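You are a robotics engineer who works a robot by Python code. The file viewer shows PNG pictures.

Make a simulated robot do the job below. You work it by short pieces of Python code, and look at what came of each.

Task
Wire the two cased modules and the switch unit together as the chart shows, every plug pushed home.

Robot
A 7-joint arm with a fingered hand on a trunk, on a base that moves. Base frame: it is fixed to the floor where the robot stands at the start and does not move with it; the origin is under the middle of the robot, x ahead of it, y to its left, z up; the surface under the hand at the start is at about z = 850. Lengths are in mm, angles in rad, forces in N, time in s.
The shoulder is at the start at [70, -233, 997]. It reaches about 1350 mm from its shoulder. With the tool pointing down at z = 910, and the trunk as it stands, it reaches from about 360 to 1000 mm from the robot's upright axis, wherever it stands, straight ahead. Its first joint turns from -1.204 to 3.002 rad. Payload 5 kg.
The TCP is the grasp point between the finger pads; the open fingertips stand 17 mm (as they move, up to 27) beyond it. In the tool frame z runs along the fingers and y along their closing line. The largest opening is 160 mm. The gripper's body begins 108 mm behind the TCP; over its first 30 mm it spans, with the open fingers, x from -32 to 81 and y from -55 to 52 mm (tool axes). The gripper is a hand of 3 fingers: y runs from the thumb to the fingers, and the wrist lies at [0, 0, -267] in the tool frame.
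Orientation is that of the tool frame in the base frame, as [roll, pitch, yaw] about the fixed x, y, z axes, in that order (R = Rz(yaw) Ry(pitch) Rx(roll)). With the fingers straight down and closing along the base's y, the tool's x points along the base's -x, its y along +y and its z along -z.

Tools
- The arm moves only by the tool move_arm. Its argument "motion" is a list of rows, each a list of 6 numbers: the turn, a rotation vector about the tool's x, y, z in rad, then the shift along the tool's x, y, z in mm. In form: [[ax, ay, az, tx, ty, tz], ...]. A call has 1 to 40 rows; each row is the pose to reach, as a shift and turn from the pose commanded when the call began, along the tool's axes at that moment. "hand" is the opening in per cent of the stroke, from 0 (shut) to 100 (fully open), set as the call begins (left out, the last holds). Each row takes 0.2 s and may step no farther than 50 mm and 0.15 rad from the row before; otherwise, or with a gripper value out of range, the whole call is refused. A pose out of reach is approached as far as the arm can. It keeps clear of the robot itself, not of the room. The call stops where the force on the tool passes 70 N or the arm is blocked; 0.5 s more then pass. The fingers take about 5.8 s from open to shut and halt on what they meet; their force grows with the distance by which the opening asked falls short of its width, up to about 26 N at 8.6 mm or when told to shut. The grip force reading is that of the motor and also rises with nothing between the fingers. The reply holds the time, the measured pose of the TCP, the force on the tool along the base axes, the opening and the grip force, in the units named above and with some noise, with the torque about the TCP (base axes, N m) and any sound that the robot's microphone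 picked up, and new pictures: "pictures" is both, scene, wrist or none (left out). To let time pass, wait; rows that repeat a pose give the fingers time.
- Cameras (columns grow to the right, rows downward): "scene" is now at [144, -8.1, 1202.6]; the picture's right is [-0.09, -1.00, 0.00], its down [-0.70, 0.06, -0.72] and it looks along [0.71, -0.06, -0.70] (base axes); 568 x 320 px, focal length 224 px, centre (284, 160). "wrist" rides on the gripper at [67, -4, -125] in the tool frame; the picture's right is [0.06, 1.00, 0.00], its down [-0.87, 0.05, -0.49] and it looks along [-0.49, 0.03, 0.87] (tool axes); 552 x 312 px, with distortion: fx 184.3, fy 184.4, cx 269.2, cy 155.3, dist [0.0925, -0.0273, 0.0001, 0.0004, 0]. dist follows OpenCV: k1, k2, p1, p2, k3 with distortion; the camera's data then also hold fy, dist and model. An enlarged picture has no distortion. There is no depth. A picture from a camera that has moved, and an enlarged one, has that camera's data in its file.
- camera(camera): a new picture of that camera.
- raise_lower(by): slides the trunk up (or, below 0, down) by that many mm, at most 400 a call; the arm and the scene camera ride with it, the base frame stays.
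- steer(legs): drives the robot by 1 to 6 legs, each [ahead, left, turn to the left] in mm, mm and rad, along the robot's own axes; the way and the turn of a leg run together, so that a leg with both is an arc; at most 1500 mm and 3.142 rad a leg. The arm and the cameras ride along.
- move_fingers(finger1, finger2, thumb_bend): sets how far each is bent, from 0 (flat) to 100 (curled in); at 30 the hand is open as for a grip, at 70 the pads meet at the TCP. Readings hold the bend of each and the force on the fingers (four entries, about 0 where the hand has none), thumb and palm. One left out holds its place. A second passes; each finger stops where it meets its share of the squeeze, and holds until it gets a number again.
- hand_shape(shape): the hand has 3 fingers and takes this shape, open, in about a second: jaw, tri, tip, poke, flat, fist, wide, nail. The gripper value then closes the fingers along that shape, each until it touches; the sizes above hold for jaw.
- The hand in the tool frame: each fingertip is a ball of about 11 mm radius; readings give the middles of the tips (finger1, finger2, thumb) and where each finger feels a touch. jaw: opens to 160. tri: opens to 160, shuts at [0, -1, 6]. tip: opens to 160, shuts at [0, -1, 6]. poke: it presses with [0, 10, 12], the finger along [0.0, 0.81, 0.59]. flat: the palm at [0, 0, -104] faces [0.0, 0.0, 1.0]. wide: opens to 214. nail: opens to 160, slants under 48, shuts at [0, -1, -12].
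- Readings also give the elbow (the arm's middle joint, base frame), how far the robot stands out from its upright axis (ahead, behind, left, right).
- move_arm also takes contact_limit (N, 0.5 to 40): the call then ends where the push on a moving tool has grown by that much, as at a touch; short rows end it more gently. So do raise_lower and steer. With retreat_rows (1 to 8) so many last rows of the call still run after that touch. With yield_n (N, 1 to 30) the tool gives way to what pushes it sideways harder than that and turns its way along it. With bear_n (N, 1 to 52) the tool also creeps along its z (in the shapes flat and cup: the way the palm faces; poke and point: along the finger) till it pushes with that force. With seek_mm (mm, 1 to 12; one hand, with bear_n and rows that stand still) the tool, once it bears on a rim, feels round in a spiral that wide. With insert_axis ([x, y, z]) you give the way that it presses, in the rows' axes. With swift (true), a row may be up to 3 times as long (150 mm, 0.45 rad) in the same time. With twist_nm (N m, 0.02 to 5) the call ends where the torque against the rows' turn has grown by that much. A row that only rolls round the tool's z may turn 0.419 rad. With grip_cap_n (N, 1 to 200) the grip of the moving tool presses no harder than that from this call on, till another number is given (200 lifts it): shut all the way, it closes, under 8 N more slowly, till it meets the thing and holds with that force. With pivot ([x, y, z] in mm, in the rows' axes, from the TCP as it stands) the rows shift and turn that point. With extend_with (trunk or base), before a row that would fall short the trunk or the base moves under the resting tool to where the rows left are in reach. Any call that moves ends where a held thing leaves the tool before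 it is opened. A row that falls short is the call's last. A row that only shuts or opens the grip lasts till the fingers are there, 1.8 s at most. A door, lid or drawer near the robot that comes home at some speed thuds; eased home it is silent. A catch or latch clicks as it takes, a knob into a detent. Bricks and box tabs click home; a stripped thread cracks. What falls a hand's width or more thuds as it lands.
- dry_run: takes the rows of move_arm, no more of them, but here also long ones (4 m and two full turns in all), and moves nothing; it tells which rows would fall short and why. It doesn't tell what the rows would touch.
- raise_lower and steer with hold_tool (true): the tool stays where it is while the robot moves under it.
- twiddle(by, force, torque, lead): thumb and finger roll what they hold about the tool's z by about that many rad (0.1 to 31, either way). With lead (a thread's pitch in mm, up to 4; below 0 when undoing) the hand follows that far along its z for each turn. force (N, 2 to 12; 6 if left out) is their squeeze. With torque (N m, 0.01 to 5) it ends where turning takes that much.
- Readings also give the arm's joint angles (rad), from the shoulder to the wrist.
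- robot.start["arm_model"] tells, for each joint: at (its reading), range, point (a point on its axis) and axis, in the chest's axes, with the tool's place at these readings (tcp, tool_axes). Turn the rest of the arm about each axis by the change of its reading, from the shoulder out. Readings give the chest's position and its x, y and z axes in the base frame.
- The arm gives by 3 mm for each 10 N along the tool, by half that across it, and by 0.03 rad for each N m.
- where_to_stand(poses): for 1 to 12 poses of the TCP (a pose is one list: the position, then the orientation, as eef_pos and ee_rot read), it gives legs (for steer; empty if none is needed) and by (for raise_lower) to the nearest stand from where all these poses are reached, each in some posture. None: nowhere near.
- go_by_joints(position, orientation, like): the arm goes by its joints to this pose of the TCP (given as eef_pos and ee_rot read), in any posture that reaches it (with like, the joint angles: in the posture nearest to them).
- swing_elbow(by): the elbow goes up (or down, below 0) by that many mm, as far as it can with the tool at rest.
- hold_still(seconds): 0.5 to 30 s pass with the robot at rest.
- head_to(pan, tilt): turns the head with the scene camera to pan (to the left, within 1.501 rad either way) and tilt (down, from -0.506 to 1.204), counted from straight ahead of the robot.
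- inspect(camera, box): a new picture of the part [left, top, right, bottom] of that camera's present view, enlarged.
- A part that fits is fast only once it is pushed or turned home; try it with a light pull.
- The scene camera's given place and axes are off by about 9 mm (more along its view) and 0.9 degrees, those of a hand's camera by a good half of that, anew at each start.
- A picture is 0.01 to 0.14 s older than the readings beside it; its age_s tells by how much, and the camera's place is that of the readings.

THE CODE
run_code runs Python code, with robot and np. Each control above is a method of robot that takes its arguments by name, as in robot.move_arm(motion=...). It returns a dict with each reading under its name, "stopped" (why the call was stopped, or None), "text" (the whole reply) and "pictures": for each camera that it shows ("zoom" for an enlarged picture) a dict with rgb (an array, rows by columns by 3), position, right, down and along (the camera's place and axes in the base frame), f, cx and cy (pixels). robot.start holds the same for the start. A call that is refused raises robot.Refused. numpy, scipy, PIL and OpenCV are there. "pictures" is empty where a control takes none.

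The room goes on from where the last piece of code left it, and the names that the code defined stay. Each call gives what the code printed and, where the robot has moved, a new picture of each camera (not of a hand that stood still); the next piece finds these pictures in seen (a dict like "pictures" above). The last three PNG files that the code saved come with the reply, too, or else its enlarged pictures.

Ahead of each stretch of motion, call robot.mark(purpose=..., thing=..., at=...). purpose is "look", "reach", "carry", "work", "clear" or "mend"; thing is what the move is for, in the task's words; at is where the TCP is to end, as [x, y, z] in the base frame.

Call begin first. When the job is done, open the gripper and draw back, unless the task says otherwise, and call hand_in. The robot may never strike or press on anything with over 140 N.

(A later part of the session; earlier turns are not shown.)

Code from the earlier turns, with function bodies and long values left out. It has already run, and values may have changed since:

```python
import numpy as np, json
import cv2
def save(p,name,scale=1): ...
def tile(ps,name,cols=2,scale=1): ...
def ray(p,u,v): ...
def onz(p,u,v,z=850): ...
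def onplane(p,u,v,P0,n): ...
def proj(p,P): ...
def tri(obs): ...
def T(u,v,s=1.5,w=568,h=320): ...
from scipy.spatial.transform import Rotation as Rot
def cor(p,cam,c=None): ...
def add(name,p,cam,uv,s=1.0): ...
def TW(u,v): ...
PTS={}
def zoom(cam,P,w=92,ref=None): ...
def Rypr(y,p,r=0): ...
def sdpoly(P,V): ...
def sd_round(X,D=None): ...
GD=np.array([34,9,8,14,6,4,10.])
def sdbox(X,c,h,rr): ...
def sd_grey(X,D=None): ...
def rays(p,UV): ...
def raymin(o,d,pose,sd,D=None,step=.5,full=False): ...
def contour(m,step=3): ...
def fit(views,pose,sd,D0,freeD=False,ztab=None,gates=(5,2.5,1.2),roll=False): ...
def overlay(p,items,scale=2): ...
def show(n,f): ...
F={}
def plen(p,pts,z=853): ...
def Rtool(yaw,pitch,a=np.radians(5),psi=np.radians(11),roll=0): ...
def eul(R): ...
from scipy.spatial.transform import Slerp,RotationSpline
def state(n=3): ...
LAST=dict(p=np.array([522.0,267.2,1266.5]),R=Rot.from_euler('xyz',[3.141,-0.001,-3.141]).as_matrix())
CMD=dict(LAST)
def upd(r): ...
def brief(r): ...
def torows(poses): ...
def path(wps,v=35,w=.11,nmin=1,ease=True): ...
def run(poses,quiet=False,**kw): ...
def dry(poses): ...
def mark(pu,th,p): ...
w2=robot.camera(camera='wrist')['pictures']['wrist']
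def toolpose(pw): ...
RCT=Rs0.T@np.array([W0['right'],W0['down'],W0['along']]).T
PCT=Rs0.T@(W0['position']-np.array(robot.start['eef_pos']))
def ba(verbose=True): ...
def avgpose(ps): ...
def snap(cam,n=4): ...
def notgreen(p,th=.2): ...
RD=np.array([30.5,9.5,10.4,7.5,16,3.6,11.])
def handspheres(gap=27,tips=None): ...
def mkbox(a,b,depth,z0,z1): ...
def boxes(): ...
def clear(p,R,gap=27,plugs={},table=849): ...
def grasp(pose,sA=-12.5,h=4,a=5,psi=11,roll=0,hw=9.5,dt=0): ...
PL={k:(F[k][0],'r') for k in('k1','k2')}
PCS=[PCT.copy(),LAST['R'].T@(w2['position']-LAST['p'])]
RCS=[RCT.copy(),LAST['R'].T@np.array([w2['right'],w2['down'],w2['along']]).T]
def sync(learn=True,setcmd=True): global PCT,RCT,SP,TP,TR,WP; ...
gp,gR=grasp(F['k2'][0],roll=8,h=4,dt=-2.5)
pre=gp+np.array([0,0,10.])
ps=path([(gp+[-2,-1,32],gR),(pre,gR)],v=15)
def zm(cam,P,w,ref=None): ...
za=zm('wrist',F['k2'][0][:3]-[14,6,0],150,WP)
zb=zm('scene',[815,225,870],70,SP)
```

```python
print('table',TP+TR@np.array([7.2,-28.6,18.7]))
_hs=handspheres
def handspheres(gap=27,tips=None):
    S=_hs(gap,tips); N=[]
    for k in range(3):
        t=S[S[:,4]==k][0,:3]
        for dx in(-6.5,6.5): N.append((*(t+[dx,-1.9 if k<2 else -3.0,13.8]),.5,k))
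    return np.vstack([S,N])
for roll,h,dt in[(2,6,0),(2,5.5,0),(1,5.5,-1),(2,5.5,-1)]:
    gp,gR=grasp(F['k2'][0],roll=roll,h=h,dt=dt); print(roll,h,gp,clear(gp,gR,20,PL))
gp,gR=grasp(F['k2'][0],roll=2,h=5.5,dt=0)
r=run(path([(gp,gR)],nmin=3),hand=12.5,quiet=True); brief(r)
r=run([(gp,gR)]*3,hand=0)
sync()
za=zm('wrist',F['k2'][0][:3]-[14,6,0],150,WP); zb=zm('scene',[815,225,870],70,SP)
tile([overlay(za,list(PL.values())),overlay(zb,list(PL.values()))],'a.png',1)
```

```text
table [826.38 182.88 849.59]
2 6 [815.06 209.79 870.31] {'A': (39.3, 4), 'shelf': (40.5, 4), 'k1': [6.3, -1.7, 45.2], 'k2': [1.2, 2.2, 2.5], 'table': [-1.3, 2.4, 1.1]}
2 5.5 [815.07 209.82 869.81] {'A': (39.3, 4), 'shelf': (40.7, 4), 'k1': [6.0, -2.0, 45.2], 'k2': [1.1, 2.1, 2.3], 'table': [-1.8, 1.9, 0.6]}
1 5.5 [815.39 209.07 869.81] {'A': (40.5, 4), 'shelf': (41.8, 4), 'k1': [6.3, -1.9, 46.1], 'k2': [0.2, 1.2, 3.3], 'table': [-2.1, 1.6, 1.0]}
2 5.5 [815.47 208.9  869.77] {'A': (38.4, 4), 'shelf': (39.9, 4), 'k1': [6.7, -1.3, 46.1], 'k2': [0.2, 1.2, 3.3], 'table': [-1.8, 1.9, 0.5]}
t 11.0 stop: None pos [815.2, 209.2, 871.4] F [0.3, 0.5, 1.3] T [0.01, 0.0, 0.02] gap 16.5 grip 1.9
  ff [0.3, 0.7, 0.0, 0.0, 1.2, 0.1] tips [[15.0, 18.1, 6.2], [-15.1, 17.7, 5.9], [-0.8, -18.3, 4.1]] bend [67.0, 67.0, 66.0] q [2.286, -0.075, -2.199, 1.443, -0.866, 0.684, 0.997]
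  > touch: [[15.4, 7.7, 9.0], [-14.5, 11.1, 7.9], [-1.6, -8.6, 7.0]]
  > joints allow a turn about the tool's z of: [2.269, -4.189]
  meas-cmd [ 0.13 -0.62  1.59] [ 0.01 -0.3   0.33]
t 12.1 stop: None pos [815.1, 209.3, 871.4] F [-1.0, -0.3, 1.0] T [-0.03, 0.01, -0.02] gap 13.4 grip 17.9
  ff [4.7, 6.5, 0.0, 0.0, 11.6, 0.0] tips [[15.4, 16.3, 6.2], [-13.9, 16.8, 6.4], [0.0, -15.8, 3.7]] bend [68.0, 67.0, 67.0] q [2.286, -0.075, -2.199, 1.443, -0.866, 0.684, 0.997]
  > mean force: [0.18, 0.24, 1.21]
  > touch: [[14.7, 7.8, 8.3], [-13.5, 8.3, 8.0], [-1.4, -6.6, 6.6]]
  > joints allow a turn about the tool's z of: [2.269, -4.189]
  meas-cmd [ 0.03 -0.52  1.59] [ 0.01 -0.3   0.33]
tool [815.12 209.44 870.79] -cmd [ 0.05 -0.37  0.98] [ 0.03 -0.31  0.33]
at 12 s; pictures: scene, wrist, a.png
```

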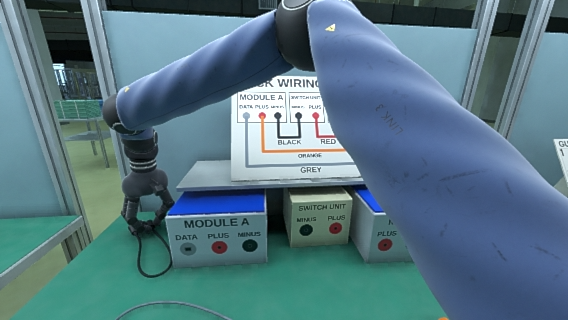

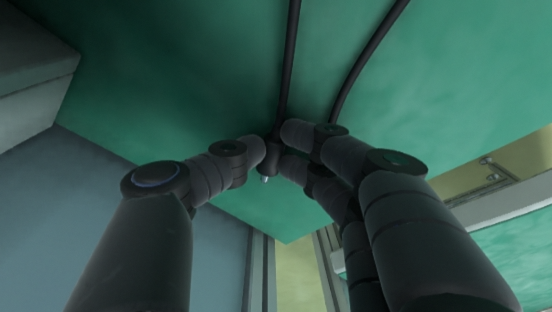

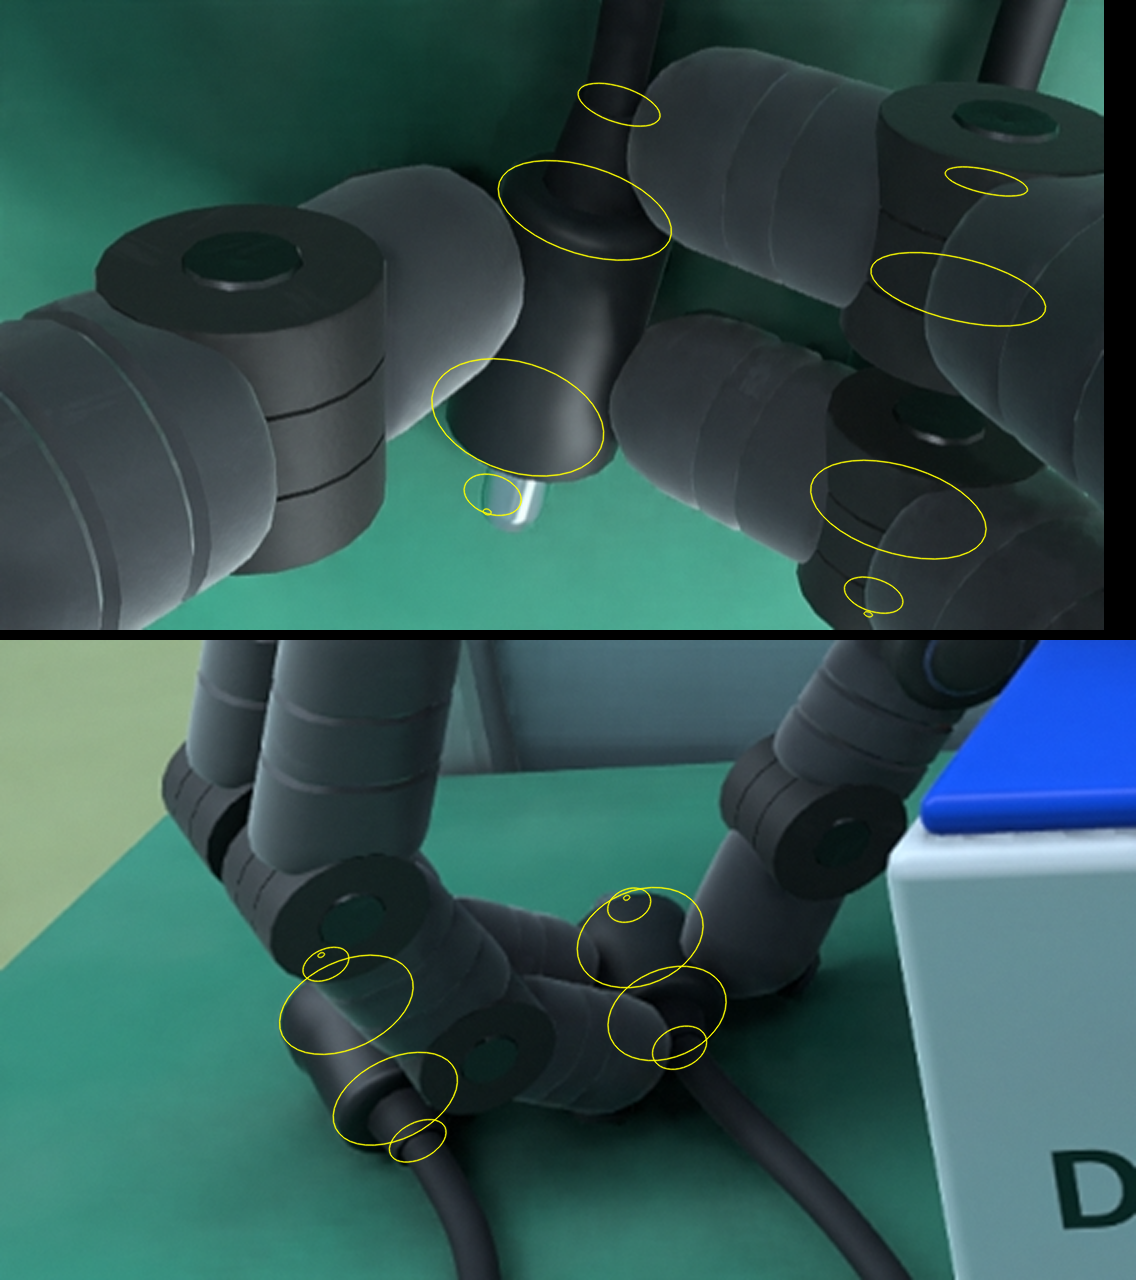

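```python
from scipy.ndimage import map_coordinates,gaussian_filter1d
def projN(p,P):
    q=np.array(P,float)-p['position']; z=q@p['along']; return np.stack([p['cx']+p['f']*(q@p['right'])/z,p['cy']+p['f']*(q@p['down'])/z],-1)
def sections(kind,D=None):
    a=np.linspace(0,2*np.pi,48,endpoint=False); C=lambda s,r:np.stack([s+0*a,r*np.cos(a),r*np.sin(a)],1)
    if kind=='r':
        L,r1,r2,lc,lp,rp,lr=RD if D is None else D
        return [np.vstack([C(lp,1.2),C(lp-.5,2.4),C(lp-1.5,rp-.6),C(lp-3,rp),C(0,rp)]),np.vstack([C(0,r2),C(-lc,r2),C(-lc-1.2,r1)]),np.vstack([C(-lc,r1),C(-L+1.5,r1),C(-L,r1-1.5)]),np.vstack([C(-L,6),C(-L-lr,4.3)])]
    L,hw,hh,lp,tw,th,lr=GD if D is None else D
    B=lambda s0,s1,w,h:np.array([(s,y,z) for s in(s0,s1) for y in(-w,w) for z in(-h,h)])
    return [B(0,lp,tw,th),B(-L,0,hw-.3,hh-.3),np.vstack([C(-L,5.5),C(-L-lr,4)])]
def edgepts(p,pose,kind,D,rng,hand=None):
    H,Wd=p['rgb'].shape[:2]; R=Rypr(*pose[3:]); m=np.zeros((H*2,Wd*2),np.uint8)
    for S in sections(kind,D):
        cv2.fillConvexPoly(m,cv2.convexHull(np.round((projN(p,pose[:3]+S@R.T)*2-.5)*8).astype(np.int32)),1,shift=3)
    cs=cv2.findContours(m,cv2.RETR_EXTERNAL,cv2.CHAIN_APPROX_NONE)[0]
    if not cs: return np.zeros((0,2))
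    c=(max(cs,key=len)[:,0]+.5)/2; c=gaussian_filter1d(c,4,axis=0,mode='wrap'); t=np.roll(c,-3,0)-np.roll(c,3,0); t/=np.linalg.norm(t,axis=1)[:,None]+1e-9
    st=max(1,len(c)//170); c=c[::st];t=t[::st];n=np.stack([t[:,1],-t[:,0]],1)
    dist=(pose[:3]-p['position'])@p['along']; k=p['f']/dist
    ok=(c[:,0]>4)&(c[:,0]<Wd-4)&(c[:,1]>4)&(c[:,1]<H-4)
    if hand is not None:
        o,d=rays(p,c); _,X=raymin(o,d,pose,sd_round if kind=='r' else sd_grey,D,full=True); tx=np.linalg.norm(pose[:3]+X@R.T-o,axis=1)
        q=hand[:,:3]-o; tt=np.minimum(d@q.T,tx[:,None]+1); dd=np.linalg.norm(q[None]-tt[...,None]*d[:,None],axis=2)-hand[:,3]
        ok&=dd.min(1)>1.0
    c,t,n=c[ok],t[ok],n[ok]
    im=np.log(cv2.GaussianBlur(p['rgb'].astype(np.float32),(0,0),.8)+25)
    s=np.arange(-rng*k-1,rng*k+1.01,.5); prof=0
    for j in(-2,-1,0,1,2):
        Q=c[:,None]+n[:,None]*s[None,:,None]+t[:,None]*j-.5
        prof=prof+np.stack([map_coordinates(im[...,ch],[Q[...,1],Q[...,0]],order=1,mode='nearest') for ch in range(3)],-1)/5
    g=np.linalg.norm(np.gradient(prof,axis=1),axis=-1); gw=g*np.exp(-.5*(s/(rng*k+1))**2); i=gw.argmax(1)
    good=(i>0)&(i<len(s)-1)&(g[np.arange(len(c)),i]>.02)
    return (c+n*s[i][:,None])[good]
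def efit(ps,pose,kind='r',hand=None,freeD=False,ztab=None,rngs=(3,1.8,1,.7),roll=False,name=''):
    D=(RD if kind=='r' else GD).copy(); pose=np.array(pose,float)
    hands=hand if isinstance(hand,list) else [hand]*len(ps)
    for g in rngs:
        V=[(p,edgepts(p,pose,kind,D,g,h)) for p,h in zip(ps,hands)]
        f=fit([v for v in V if len(v[1])>3],pose,sd_round if kind=='r' else sd_grey,D,freeD and g<1.5,ztab,gates=(g+.5,),roll=roll); pose,D=f[0],f[1]
    show(name,f); ims=[]
    for p,uv in V:
        im=overlay(p,[(pose,kind)])
        for u in uv: cv2.circle(im,tuple(int(x) for x in u*2),1,(255,0,255),-1)
        ims.append(im)
    return pose,ims
def handnow():
    S=handspheres(tips=LAST['r']['fingertips']); S[:,:3]=TP+S[:,:3]@TR.T; return S
def topose(p,R):
    y,pt,ro=Rot.from_matrix(R).as_euler('ZYX'); return np.r_[p,y,-pt,ro]
def setheld(pose):
    global HELD
    HELD=(TR.T@(pose[:3]-TP),TR.T@Rypr(*pose[3:])); print('in hand',HELD[0],HELD[1][:,0])
def heldpose(): return topose(TP+TR@HELD[0],TR@HELD[1])
def toolfor(p,R):
    Rt=R@HELD[1].T; return np.array(p)-Rt@HELD[0],Rt
po,ims=efit([za,zb],F['k2'][0],hand=handnow(),freeD=True); tile(ims,'a.png',1); setheld(po)
def uyaw(u):
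    e=PTS[u+'bl']-PTS[u+'br']; return float(np.arctan2(-e[0],e[1]))
YAW={u:uyaw(u) for u in 'ASB'}; print({u:np.degrees(v) for u,v in YAW.items()})
def atsock(n,back,roll=0,dz=0):
    R=Rypr(YAW[n[0]],0,np.radians(roll)); return toolfor(PTS[n]-R[:,0]*back+[0,0,dz],R)
pe,Re=atsock('Am',30); print(pe,clear(*atsock('Am',0),14))
mid=Slerp([0,1],Rot.from_matrix([TR,Re]))
ps=path([(TP+[-3,0,25],TR),([770,222,945],mid(.15).as_matrix()),([650,240,965],mid(.5).as_matrix()),([530,170,950],mid(.85).as_matrix()),([520,30,925],Re),(pe,Re)])
dry(ps); print([min(v[0] for v in clear(p,R,14).values() if isinstance(v,tuple)) if any(isinstance(v,tuple) for v in clear(p,R,14).values()) else 99 for p,R in ps])
```

```text
[767.52 198.23 899.64] [27.44 -2.93 -0.  ] [31.13  9.01  9.76 -0.53 15.85  1.76  9.75] 0.19 [92]
in hand [ 41.41  18.17 -34.32] [-0.98 -0.13  0.18]
{'A': np.float64(-8.86818526050415), 'S': np.float64(-7.820531716721688), 'B': np.float64(-9.597959060495349)}
[617.5  -76.71 876.87] {'A': (-63.4, 1), 'S': (19.7, 2), 'shelf': (14.5, 3), 'chart': (48.7, 3), 'table': [4.1, 9.4, 7.7]}
23 rows; every row is in reach
fingertips at the last pose, as now bent (base frame): [[604.0, -61.0, 869.0], [633.0, -61.0, 874.0], [617.0, -93.0, 873.0]]
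[38.0, 37.1, 46.0, 99, 99, 99, 99, 57.8, 48.7, 55.4, 99, 99, 99, 99, 99, 99, 99, 49.7, 24.5, -2.6, -23.8, -37.0, -40.0]
at 12 s; pictures: scene, wrist, a.png
```

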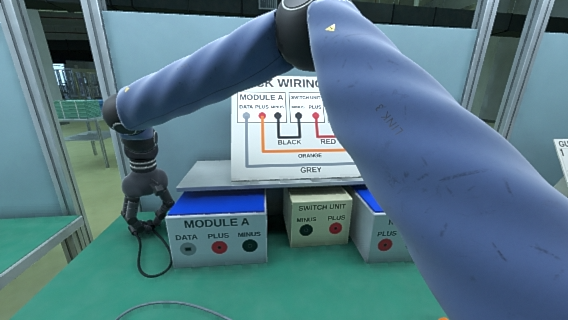

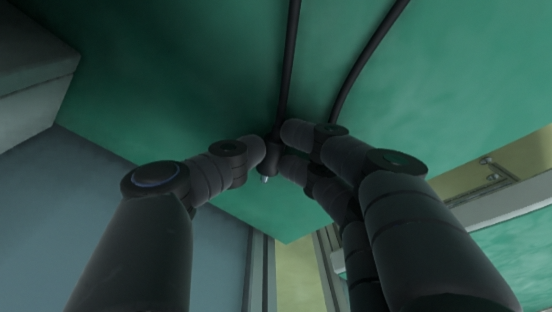

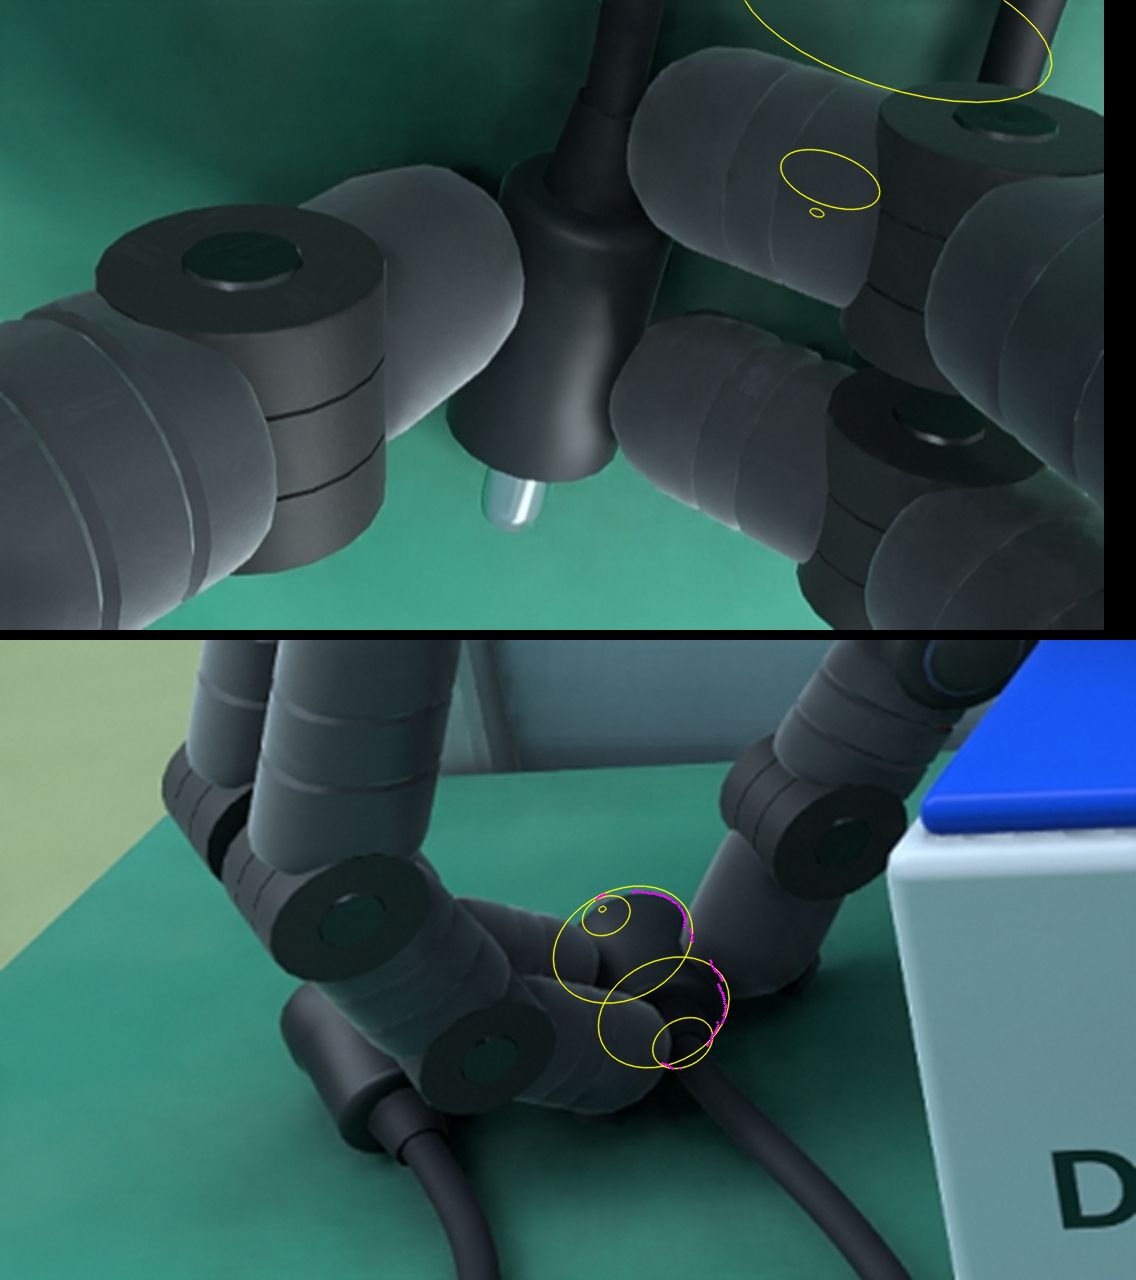

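```python
def handnow():
    S=handspheres(tips=LAST['r']['fingertips']); S[:,:3]=TP+S[:,:3]@TR.T; return S[S[:,4]<3]
po,ims=efit([za,zb],F['k2'][0],hand=handnow(),freeD=True); tile(ims,'a.png',1); setheld(po)
pe,Re=atsock('Am',30); print(pe,clear(*atsock('Am',0),14))
mid=Slerp([0,1],Rot.from_matrix([TR,Re]))
ps=path([(TP+[-3,0,25],TR),([770,222,945],mid(.15).as_matrix()),([650,240,965],mid(.5).as_matrix()),([530,170,950],mid(.85).as_matrix()),([520,30,925],Re),(pe,Re)])
def minclear(ps,gap=14): return [min([99]+[v[0] for v in clear(p,R,gap).values() if isinstance(v,tuple)]) for p,R in ps]
dry(ps); print(minclear(ps))
```

```text
[838.62 223.46 857.52] [25.83 -0.05 -0.  ] [32.06 10.02 10.73  7.5  16.56  3.23 11.11] 0.21 [76, 83]
in hand [-25.36  -2.    16.66] [-0.98 -0.16  0.13]
[543.8 -55.5 916.5] {'A': (5.4, 1), 'table': [44.7, 48.6, 47.3]}
21 rows; every row is in reach
fingertips at the last pose, as now bent (base frame): [[529.0, -40.0, 909.0], [559.0, -39.0, 913.0], [544.0, -72.0, 913.0]]
[38.0, 37.1, 46.2, 99, 99, 99, 99, 58.0, 48.0, 53.8, 99, 99, 99, 99, 99, 99, 99, 54.7, 44.3, 37.6, 35.4]
at 12 s; pictures: scene, wrist, a.png
```

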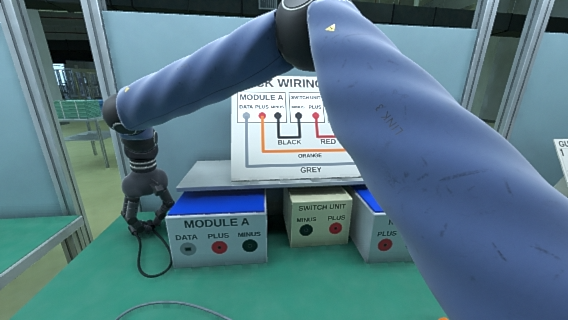

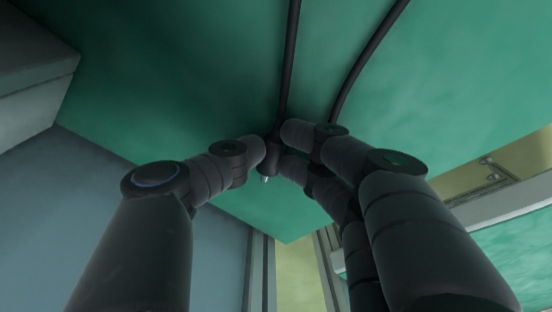

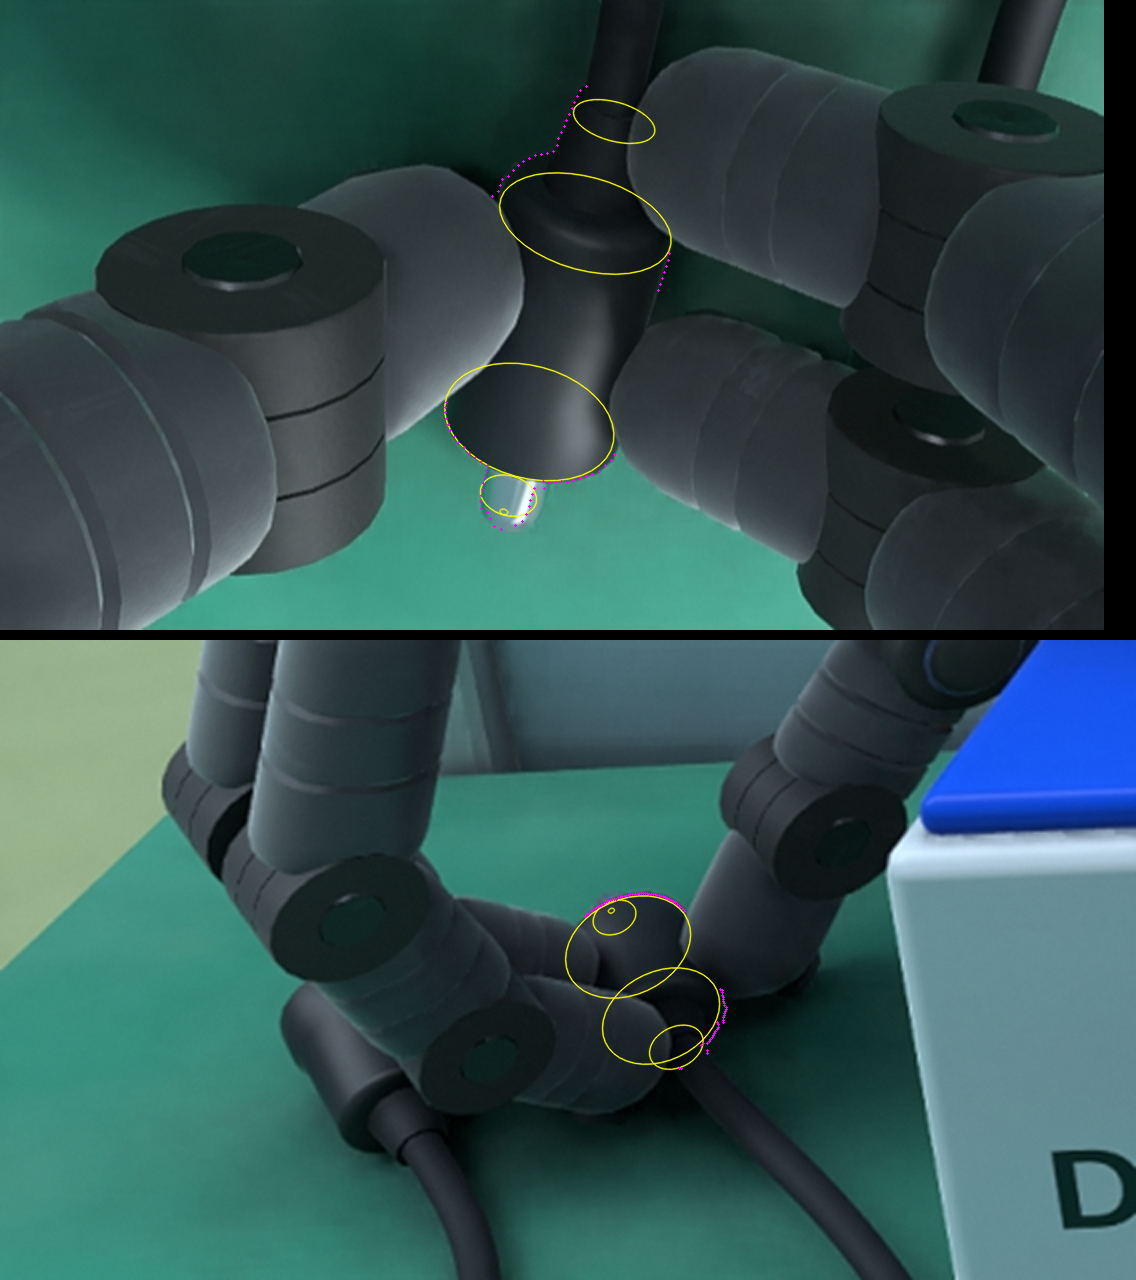

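```python
RD=np.array([31.5,9.8,10.6,7.5,16,3.7,11.])
mark('carry','first plug of the black lead to module A MINUS',pe)
r=run(ps); sync()
def look2(P,ww=150,ws=80):
    return zm('wrist',P,ww,WP),zm('scene',P,ws,SP)
hp=heldpose(); za,zb=look2(hp[:3])
po,ims=efit([za,zb],hp,hand=handnow())
for im,p in zip(ims,(za,zb)): cv2.drawMarker(im,tuple(int(x) for x in proj(p,PTS['Am'])*2),(0,255,255),cv2.MARKER_CROSS,8)
tile(ims,'a.png',1)
```

```text
t 13.4 stop: stopped in row 4: the held thing left the tool; the commanded pose is now the measured one pos [782.9, 220.1, 933.1] F [-0.2, -0.1, -0.3] T [0.04, 0.03, 0.01] gap 0.1 grip 24.1
  ff [0.0, 0.0, 0.0, 0.1, 0.1, 0.1] tips [[14.6, 7.4, 6.3], [-15.8, 7.9, 7.3], [-0.2, -8.9, 5.0]] bend [71.0, 71.0, 70.0] q [2.365, -0.072, -2.143, 1.463, -0.925, 0.744, 1.073]
  > joints allow a turn about the tool's z of: [2.094, -2.094]
  > stopped in row 4: the held thing left the tool; the commanded pose is now the measured one
  meas-cmd [0. 0. 0.] [0. 0. 0.]
tool [782.02 218.22 932.17] -cmd [-0.88 -1.88 -0.93] [-0.04  0.1   0.12]
 [771.59 205.65 961.95] [25.9   3.22 -0.26] [31.5  9.8 10.6  7.5 16.   3.7 11. ] 0.38 [55, 76]
at 13 s; pictures: scene, wrist, a.png
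```

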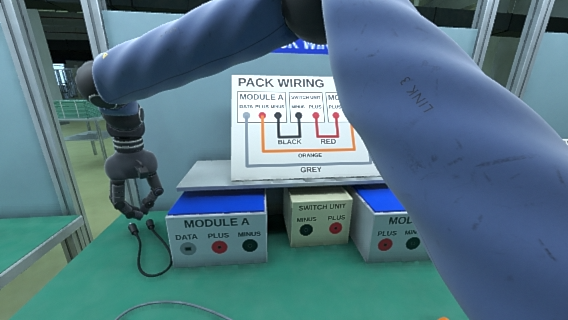

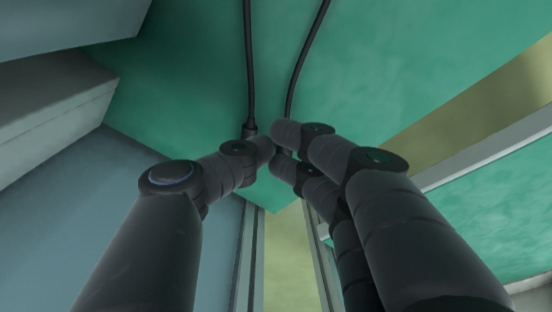

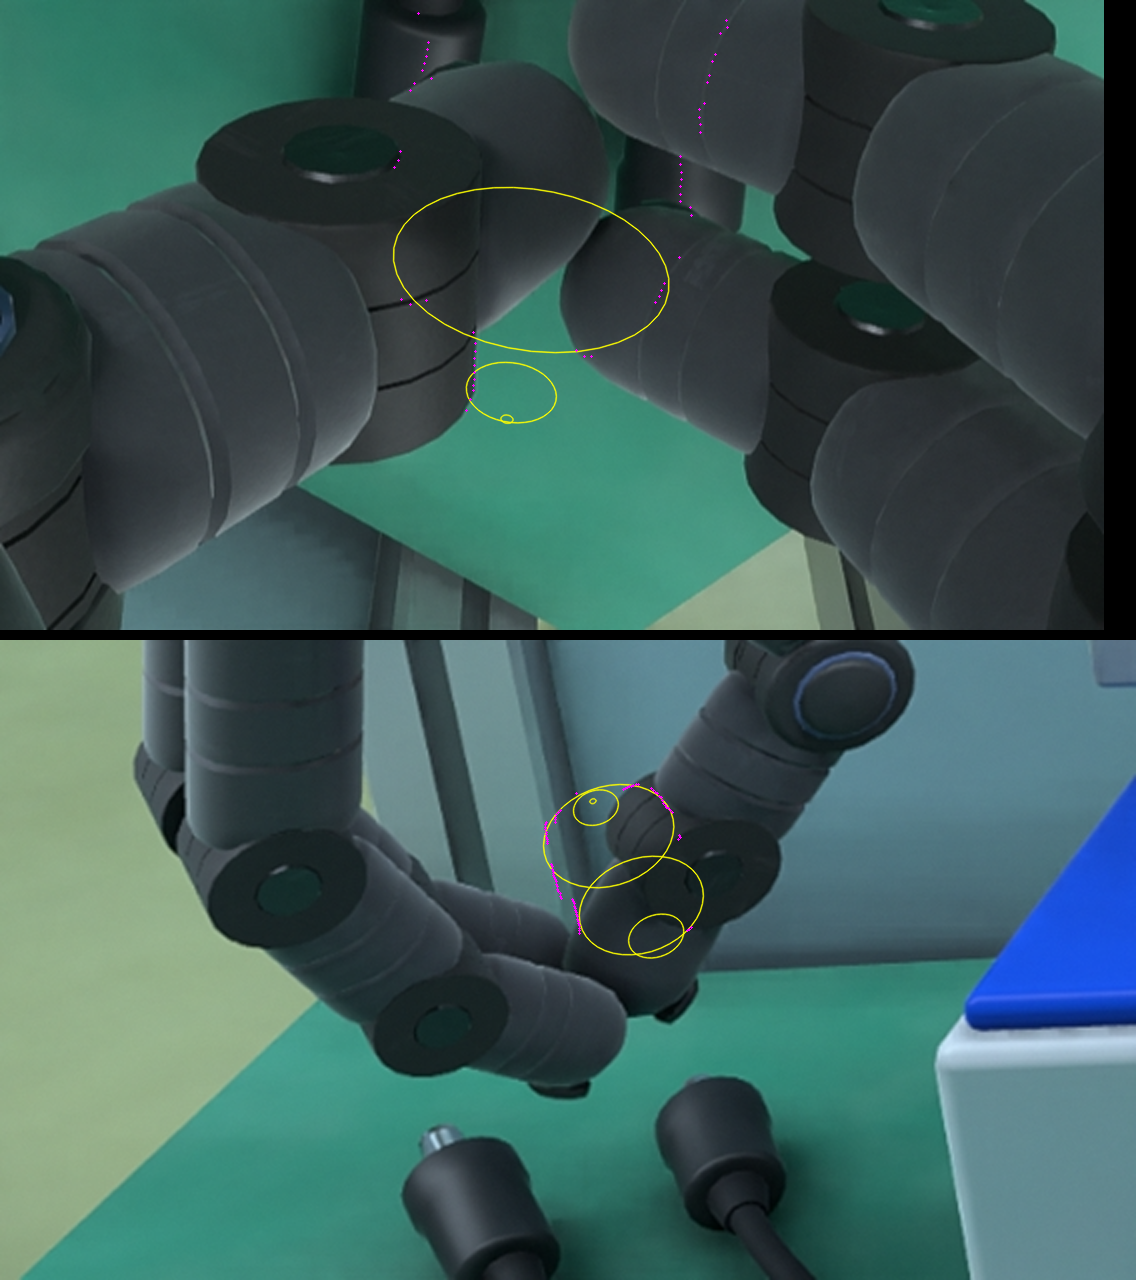

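```python
print(clear(TP,TR,160))
mark('mend','first plug of the black lead',gp)
r=robot.hand_shape(shape='nail'); upd(r); brief(r)
sync()
hR=Rtool(F['k2'][0][3],0,np.radians(5),np.radians(10)); hov=np.array([809,207,905.])
r=run(path([(hov,hR)],nmin=22),hand=19.5); sync()
hs=zm('scene',TP+[0,0,30],130,SP); hw=zm('wrist',TP,400,WP)
save(hs,'hs.png',3); save(hw,'hw.png',3)
```

```text
{'A': (37.4, 2), 'shelf': (39.5, 2)}
t 14.3 stop: None pos [782.0, 219.7, 934.6] F [0.9, 0.0, -0.3] T [0.0, -0.03, 0.0] gap 159.5 grip 0.1
  ff [0.0, 0.0, 0.0, 0.0, 0.1, 0.0] tips [[15.2, 85.1, 8.2], [-14.6, 88.2, 7.1], [-0.6, -85.0, 8.3]] bend [33.0, 31.0, 33.0] q [2.365, -0.072, -2.143, 1.463, -0.925, 0.744, 1.073]
  meas-cmd [-0.02  1.48  2.43] [ 0.09 -0.07  0.  ]
tool [782.41 219.29 932.95] -cmd [0.39 1.07 0.78] [ 0.13 -0.01 -0.05]
t 21.0 stop: None pos [807.8, 209.0, 906.4] F [0.0, 0.4, 0.4] T [0.02, 0.03, 0.03] gap 31.2 grip 0.0
  ff [0.0, 0.0, 0.0, 0.1, 0.1, 0.1] tips [[15.0, 26.0, -10.9], [-15.2, 26.7, -10.3], [0.4, -27.1, -12.9]] bend [67.0, 67.0, 53.0] q [2.33, -0.105, -2.203, 1.401, -0.925, 0.771, 0.977]
  > joints allow a turn about the tool's z of: [2.269, -1.745]
  meas-cmd [-1.2  2.   1.4] [-0.05 -0.17  0.06]
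tool [808.86 207.63 905.8 ] -cmd [-0.14  0.63  0.8 ] [ 0.14 -0.25  0.01]
at 21 s; pictures: scene, wrist, hs.png, hw.png
```

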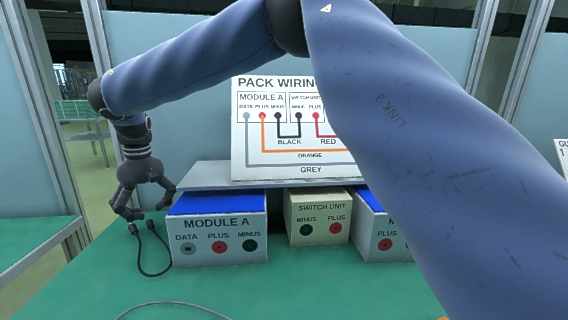

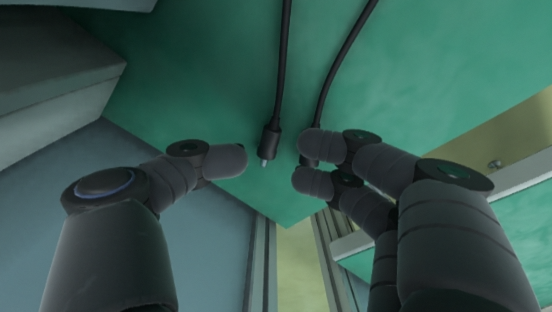

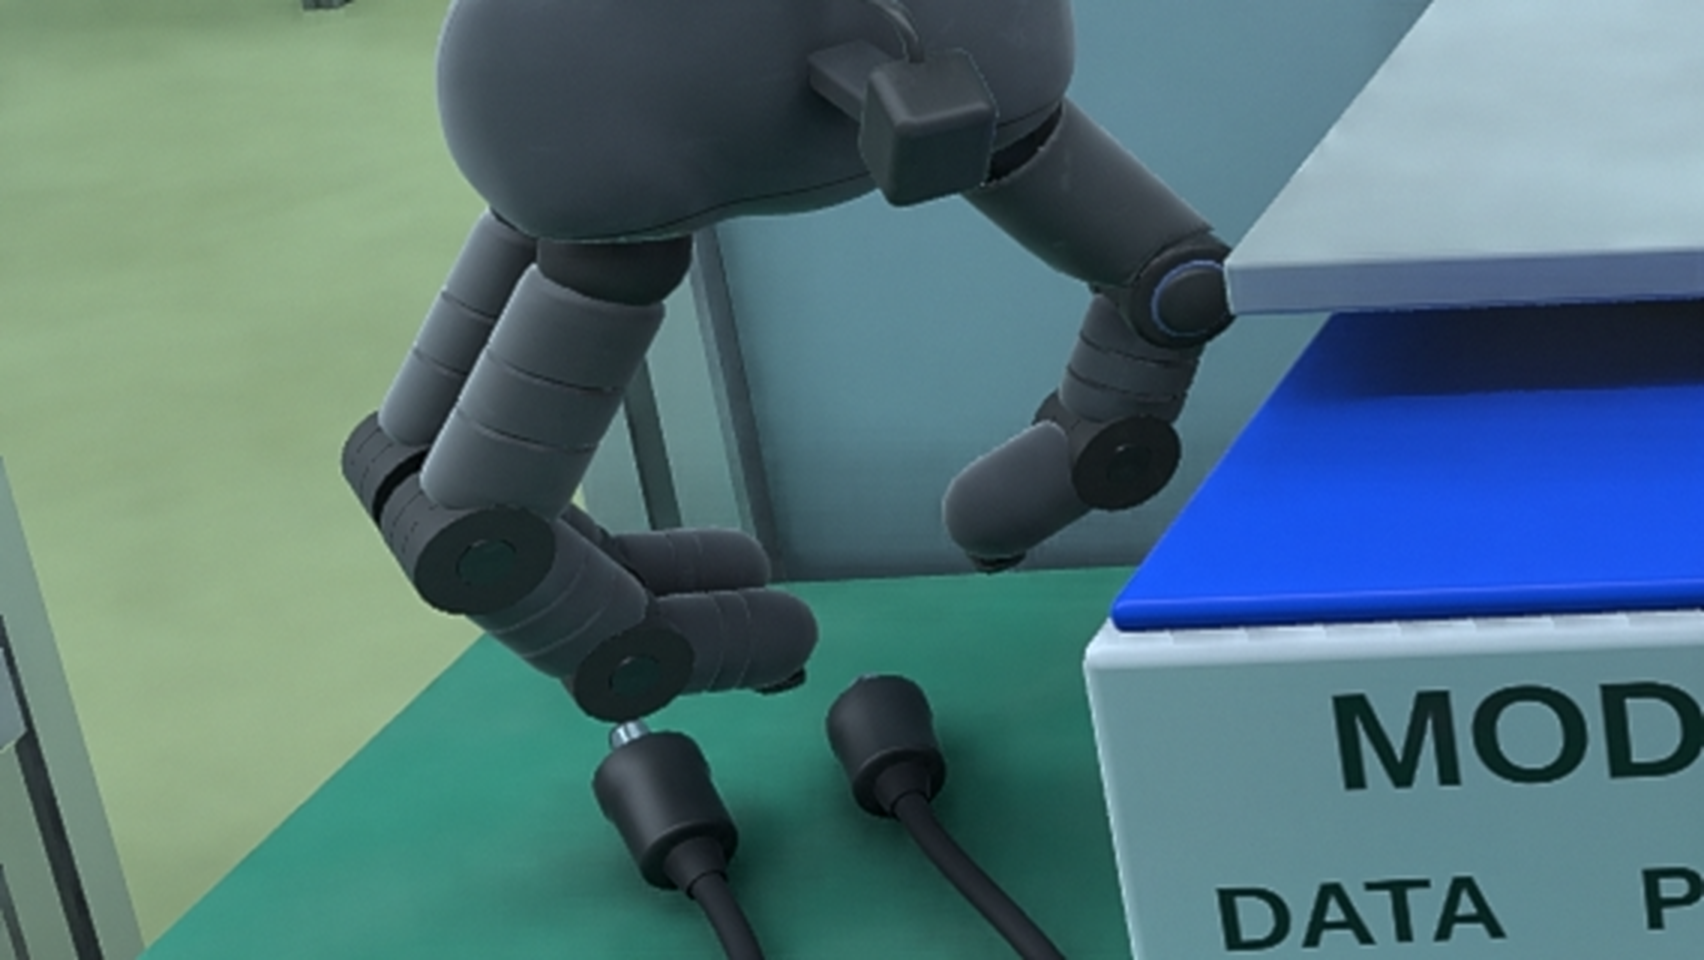

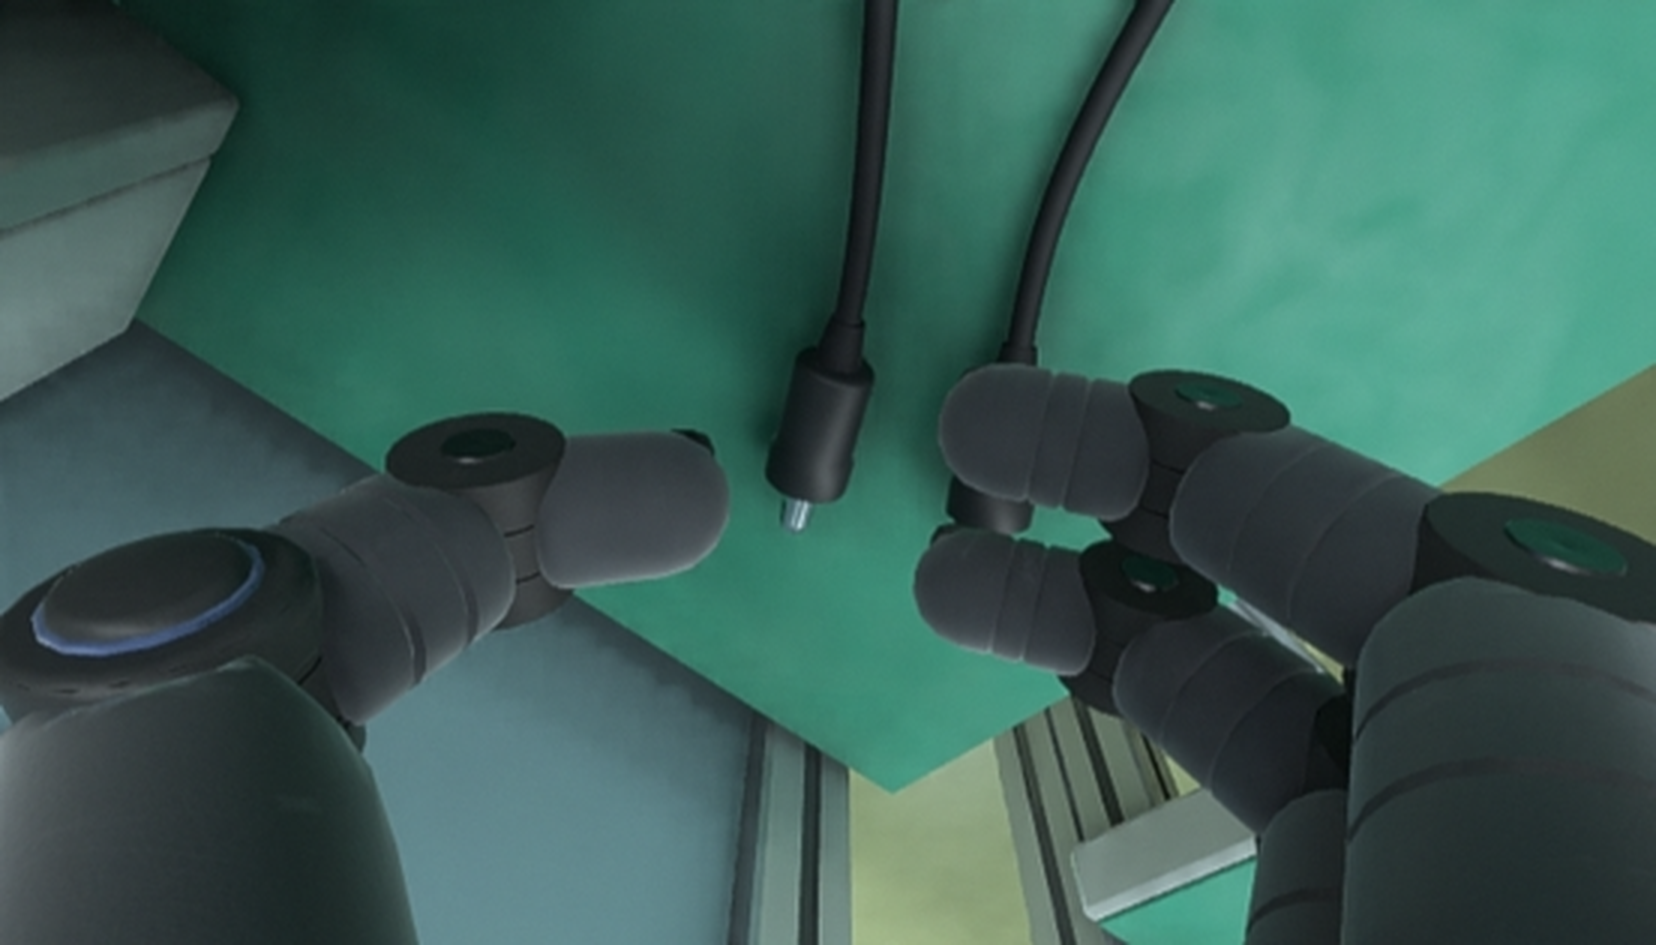

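```python
for n,a,b in [('f1m',(484,560),(1566,546)),('f1d',(633,675),(1208,393)),('tm',(1193,300),(148,590)),('td',(1127,462),(477,443)),('tnail',(990,570),(690,433))]:
    X,e=tri([(hs,a[0]/3,a[1]/3),(hw,b[0]/3,b[1]/3)]); print(n,TR.T@(X-TP),e)
za=zm('wrist',[822,216,860],130,WP); zb=zm('scene',[812,232,865],60,SP)
F['k2'],ims=efit([za,zb],F['k2'][0],hand=handnow(),freeD=True,name='k2')
F['k1'],ims2=efit([zb],F['k1'][0],hand=handnow(),ztab=849.5,name='k1')
zc=zm('scene',TP+TR@[15,30,-8],30,SP); zd=zm('scene',TP+TR@[0,-30,-8],30,SP)
tile(ims+[overlay(zc,[]),overlay(zd,[])],'a.png',2,.8)
```

```text
f1m [ 26.84  70.21 -56.77] [0.24, 0.24]
f1d [ 25.99  50.82 -19.69] [0.3, 0.3]
tm [ 14.09 -70.07 -56.79] [0.4, 0.4]
td [ 12.73 -51.47 -20.15] [0.04, 0.04]
tnail [  5.95 -23.02  -0.69] [1.13, 1.13]
k2 [839.62 223.09 858.94] [23.58  1.17 -0.  ] [32.51  9.33 10.36  8.04 15.37  3.43  8.96] 0.19 [192, 167]
k1 [817.17 262.42 864.63] [31.26 10.59  0.  ] [31.5  9.8 10.6  7.5 16.   3.7 11. ] 0.23 [175]
at 21 s; pictures: a.png
```

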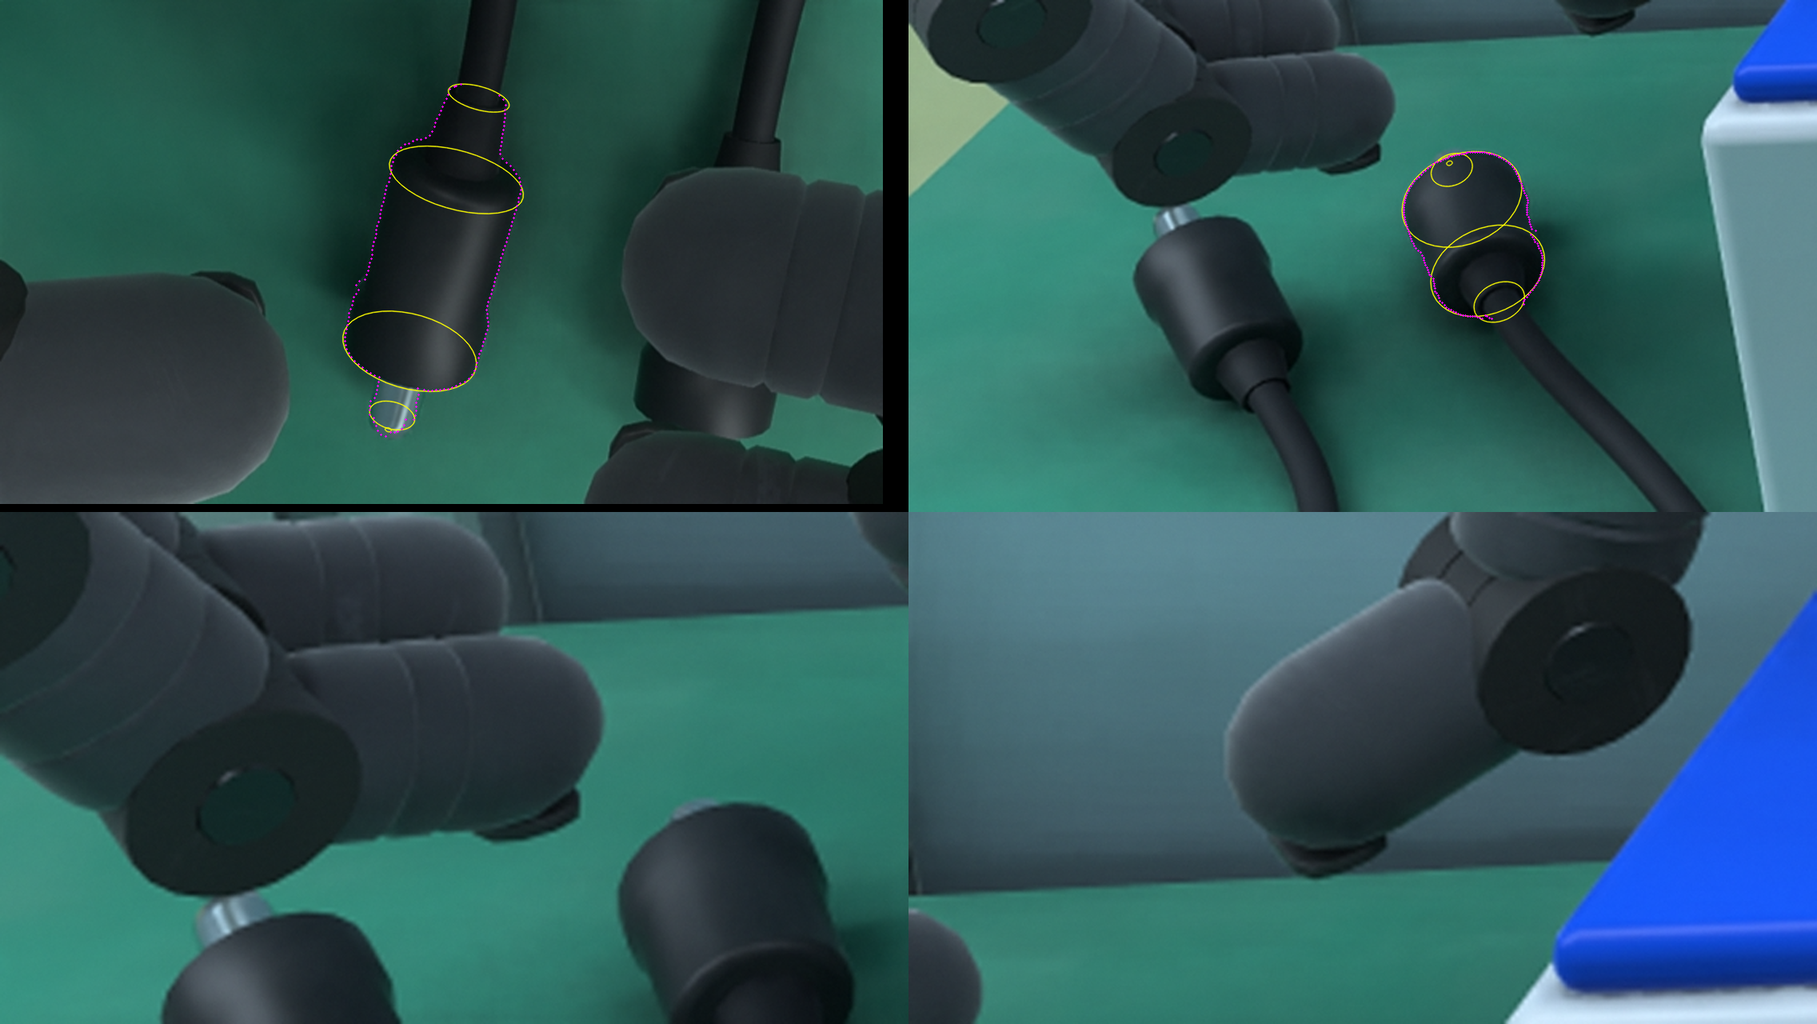

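```python
RD=np.array([32,9.5,10.5,8,16,3.7,9.5]); TAB=[849.5,.7]
def handspheres(gap=31,tips=None):
    d=(gap-31)/2; S=[]
    def cap(a,b,r1,r2,n,tag):
        for t in np.linspace(0,1,n): S.append((*(np.array(a,float)*(1-t)+np.array(b,float)*t),r1*(1-t)+r2*t,tag))
    for k,(x,sg,z) in enumerate(((15,1,-10.8),(-15,1,-10.6),(0,-1,-12.7))):
        t=np.array(tips[k]) if tips is not None else np.array([x,sg*(26.6+d),z]); e=abs(t[1])-26.6
        j1=[x,sg*(51+e),-20]; j2=[x,sg*(70+.7*e),-56.8]
        cap(t,j1,11,11.5,5,k); cap(j1,j2,11.5,14 if k<2 else 15,6,k); cap(j2,[x*1.2,sg*37,-108],14 if k<2 else 15,16 if k<2 else 18,6,k)
        for dx in(-6,6): S.append((*(t+[dx,-sg*7,12]),.5,k))
    for z in(-135,-145): cap([0,-25,z],[0,25,z],33,33,4,3)
    cap([0,0,-175],[0,0,-300],40,55,6,3); cap([30,-4,-135],[70,-4,-135],12,20,4,4)
    return np.array(S)
def grasp(pose,sA=-13,z=850.5,a=3,psi=10,roll=0,hw=9.5,dt=0):
    # a: lean of the hand in the base frame; z: TCP height
    Rp=Rypr(pose[3],0); R=Rtool(pose[3],0,np.radians(a),np.radians(psi),np.radians(roll))
    g=(2*(hw+11)-15*np.sin(np.radians(psi)))/np.cos(np.radians(psi))
    p=pose[:3]+Rp@np.array([sA,hw+11+dt,0])-R@np.array([-15,g/2-.4,-11]); p[2]=z
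    return p,R
PL={k:(F[k],'r') for k in('k1','k2')}
R1=Rtool(F['k1'][3],0,np.radians(3),np.radians(3))
Rk=Rypr(F['k1'][3],0); c1=F['k1'][:3]+Rk@[-17,0,0]
for t,z in[(0,875),(0,863),(5,861),(15,858),(25,855),(38,854),(33,860),(32,880)]:
    p=c1+Rk@[0,t,0]; p[2]=z; print(t,z,clear(p,R1,31,PL,849.5))
gp,gR=grasp(F['k2']); print(gp,clear(gp,gR,31,PL,849.5))
```

```text
0 875 {'k1': [13.4, 11.8, 12.3], 'k2': [51.7, 55.1, 12.1], 'table': [22.7, 24.0, 25.4]}
0 863 {'k1': [9.1, 7.7, 8.5], 'k2': [48.2, 51.9, 0.5], 'table': [10.7, 12.0, 13.4]}
5 861 {'k1': [12.8, 11.9, 3.9], 'k2': [52.8, 56.4, 0.0], 'table': [8.7, 10.0, 11.4]}
15 858 {'k1': [21.4, 21.2, -5.8], 'k2': [62.2, 65.9, -0.2], 'table': [5.7, 7.0, 8.4]}
25 855 {'k1': [30.8, 30.9, -14.2], 'k2': [71.9, 75.5, 2.9], 'table': [2.7, 4.0, 5.4]}
38 854 {'k1': [43.6, 43.9, -12.1], 'k2': [84.8, 88.4, 12.9], 'table': [1.7, 3.0, 4.4]}
33 860 {'k1': [39.4, 39.3, -7.9], 'k2': [80.3, 84.0, 12.1], 'table': [7.7, 9.0, 10.4]}
32 880 {'k1': [44.3, 43.4, 9.8], 'k2': [83.5, 87.2, 27.1], 'table': [27.7, 29.0, 30.4]}
[818.11 212.71 850.5 ] {'A': (51.7, 4), 'shelf': (56.7, 4), 'k1': [-6.4, -15.6, 49.0], 'k2': [7.6, 7.5, 7.0], 'table': [-2.0, -0.6, 1.1]}
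at 21 s; pictures: none, as the robot has not moved
```

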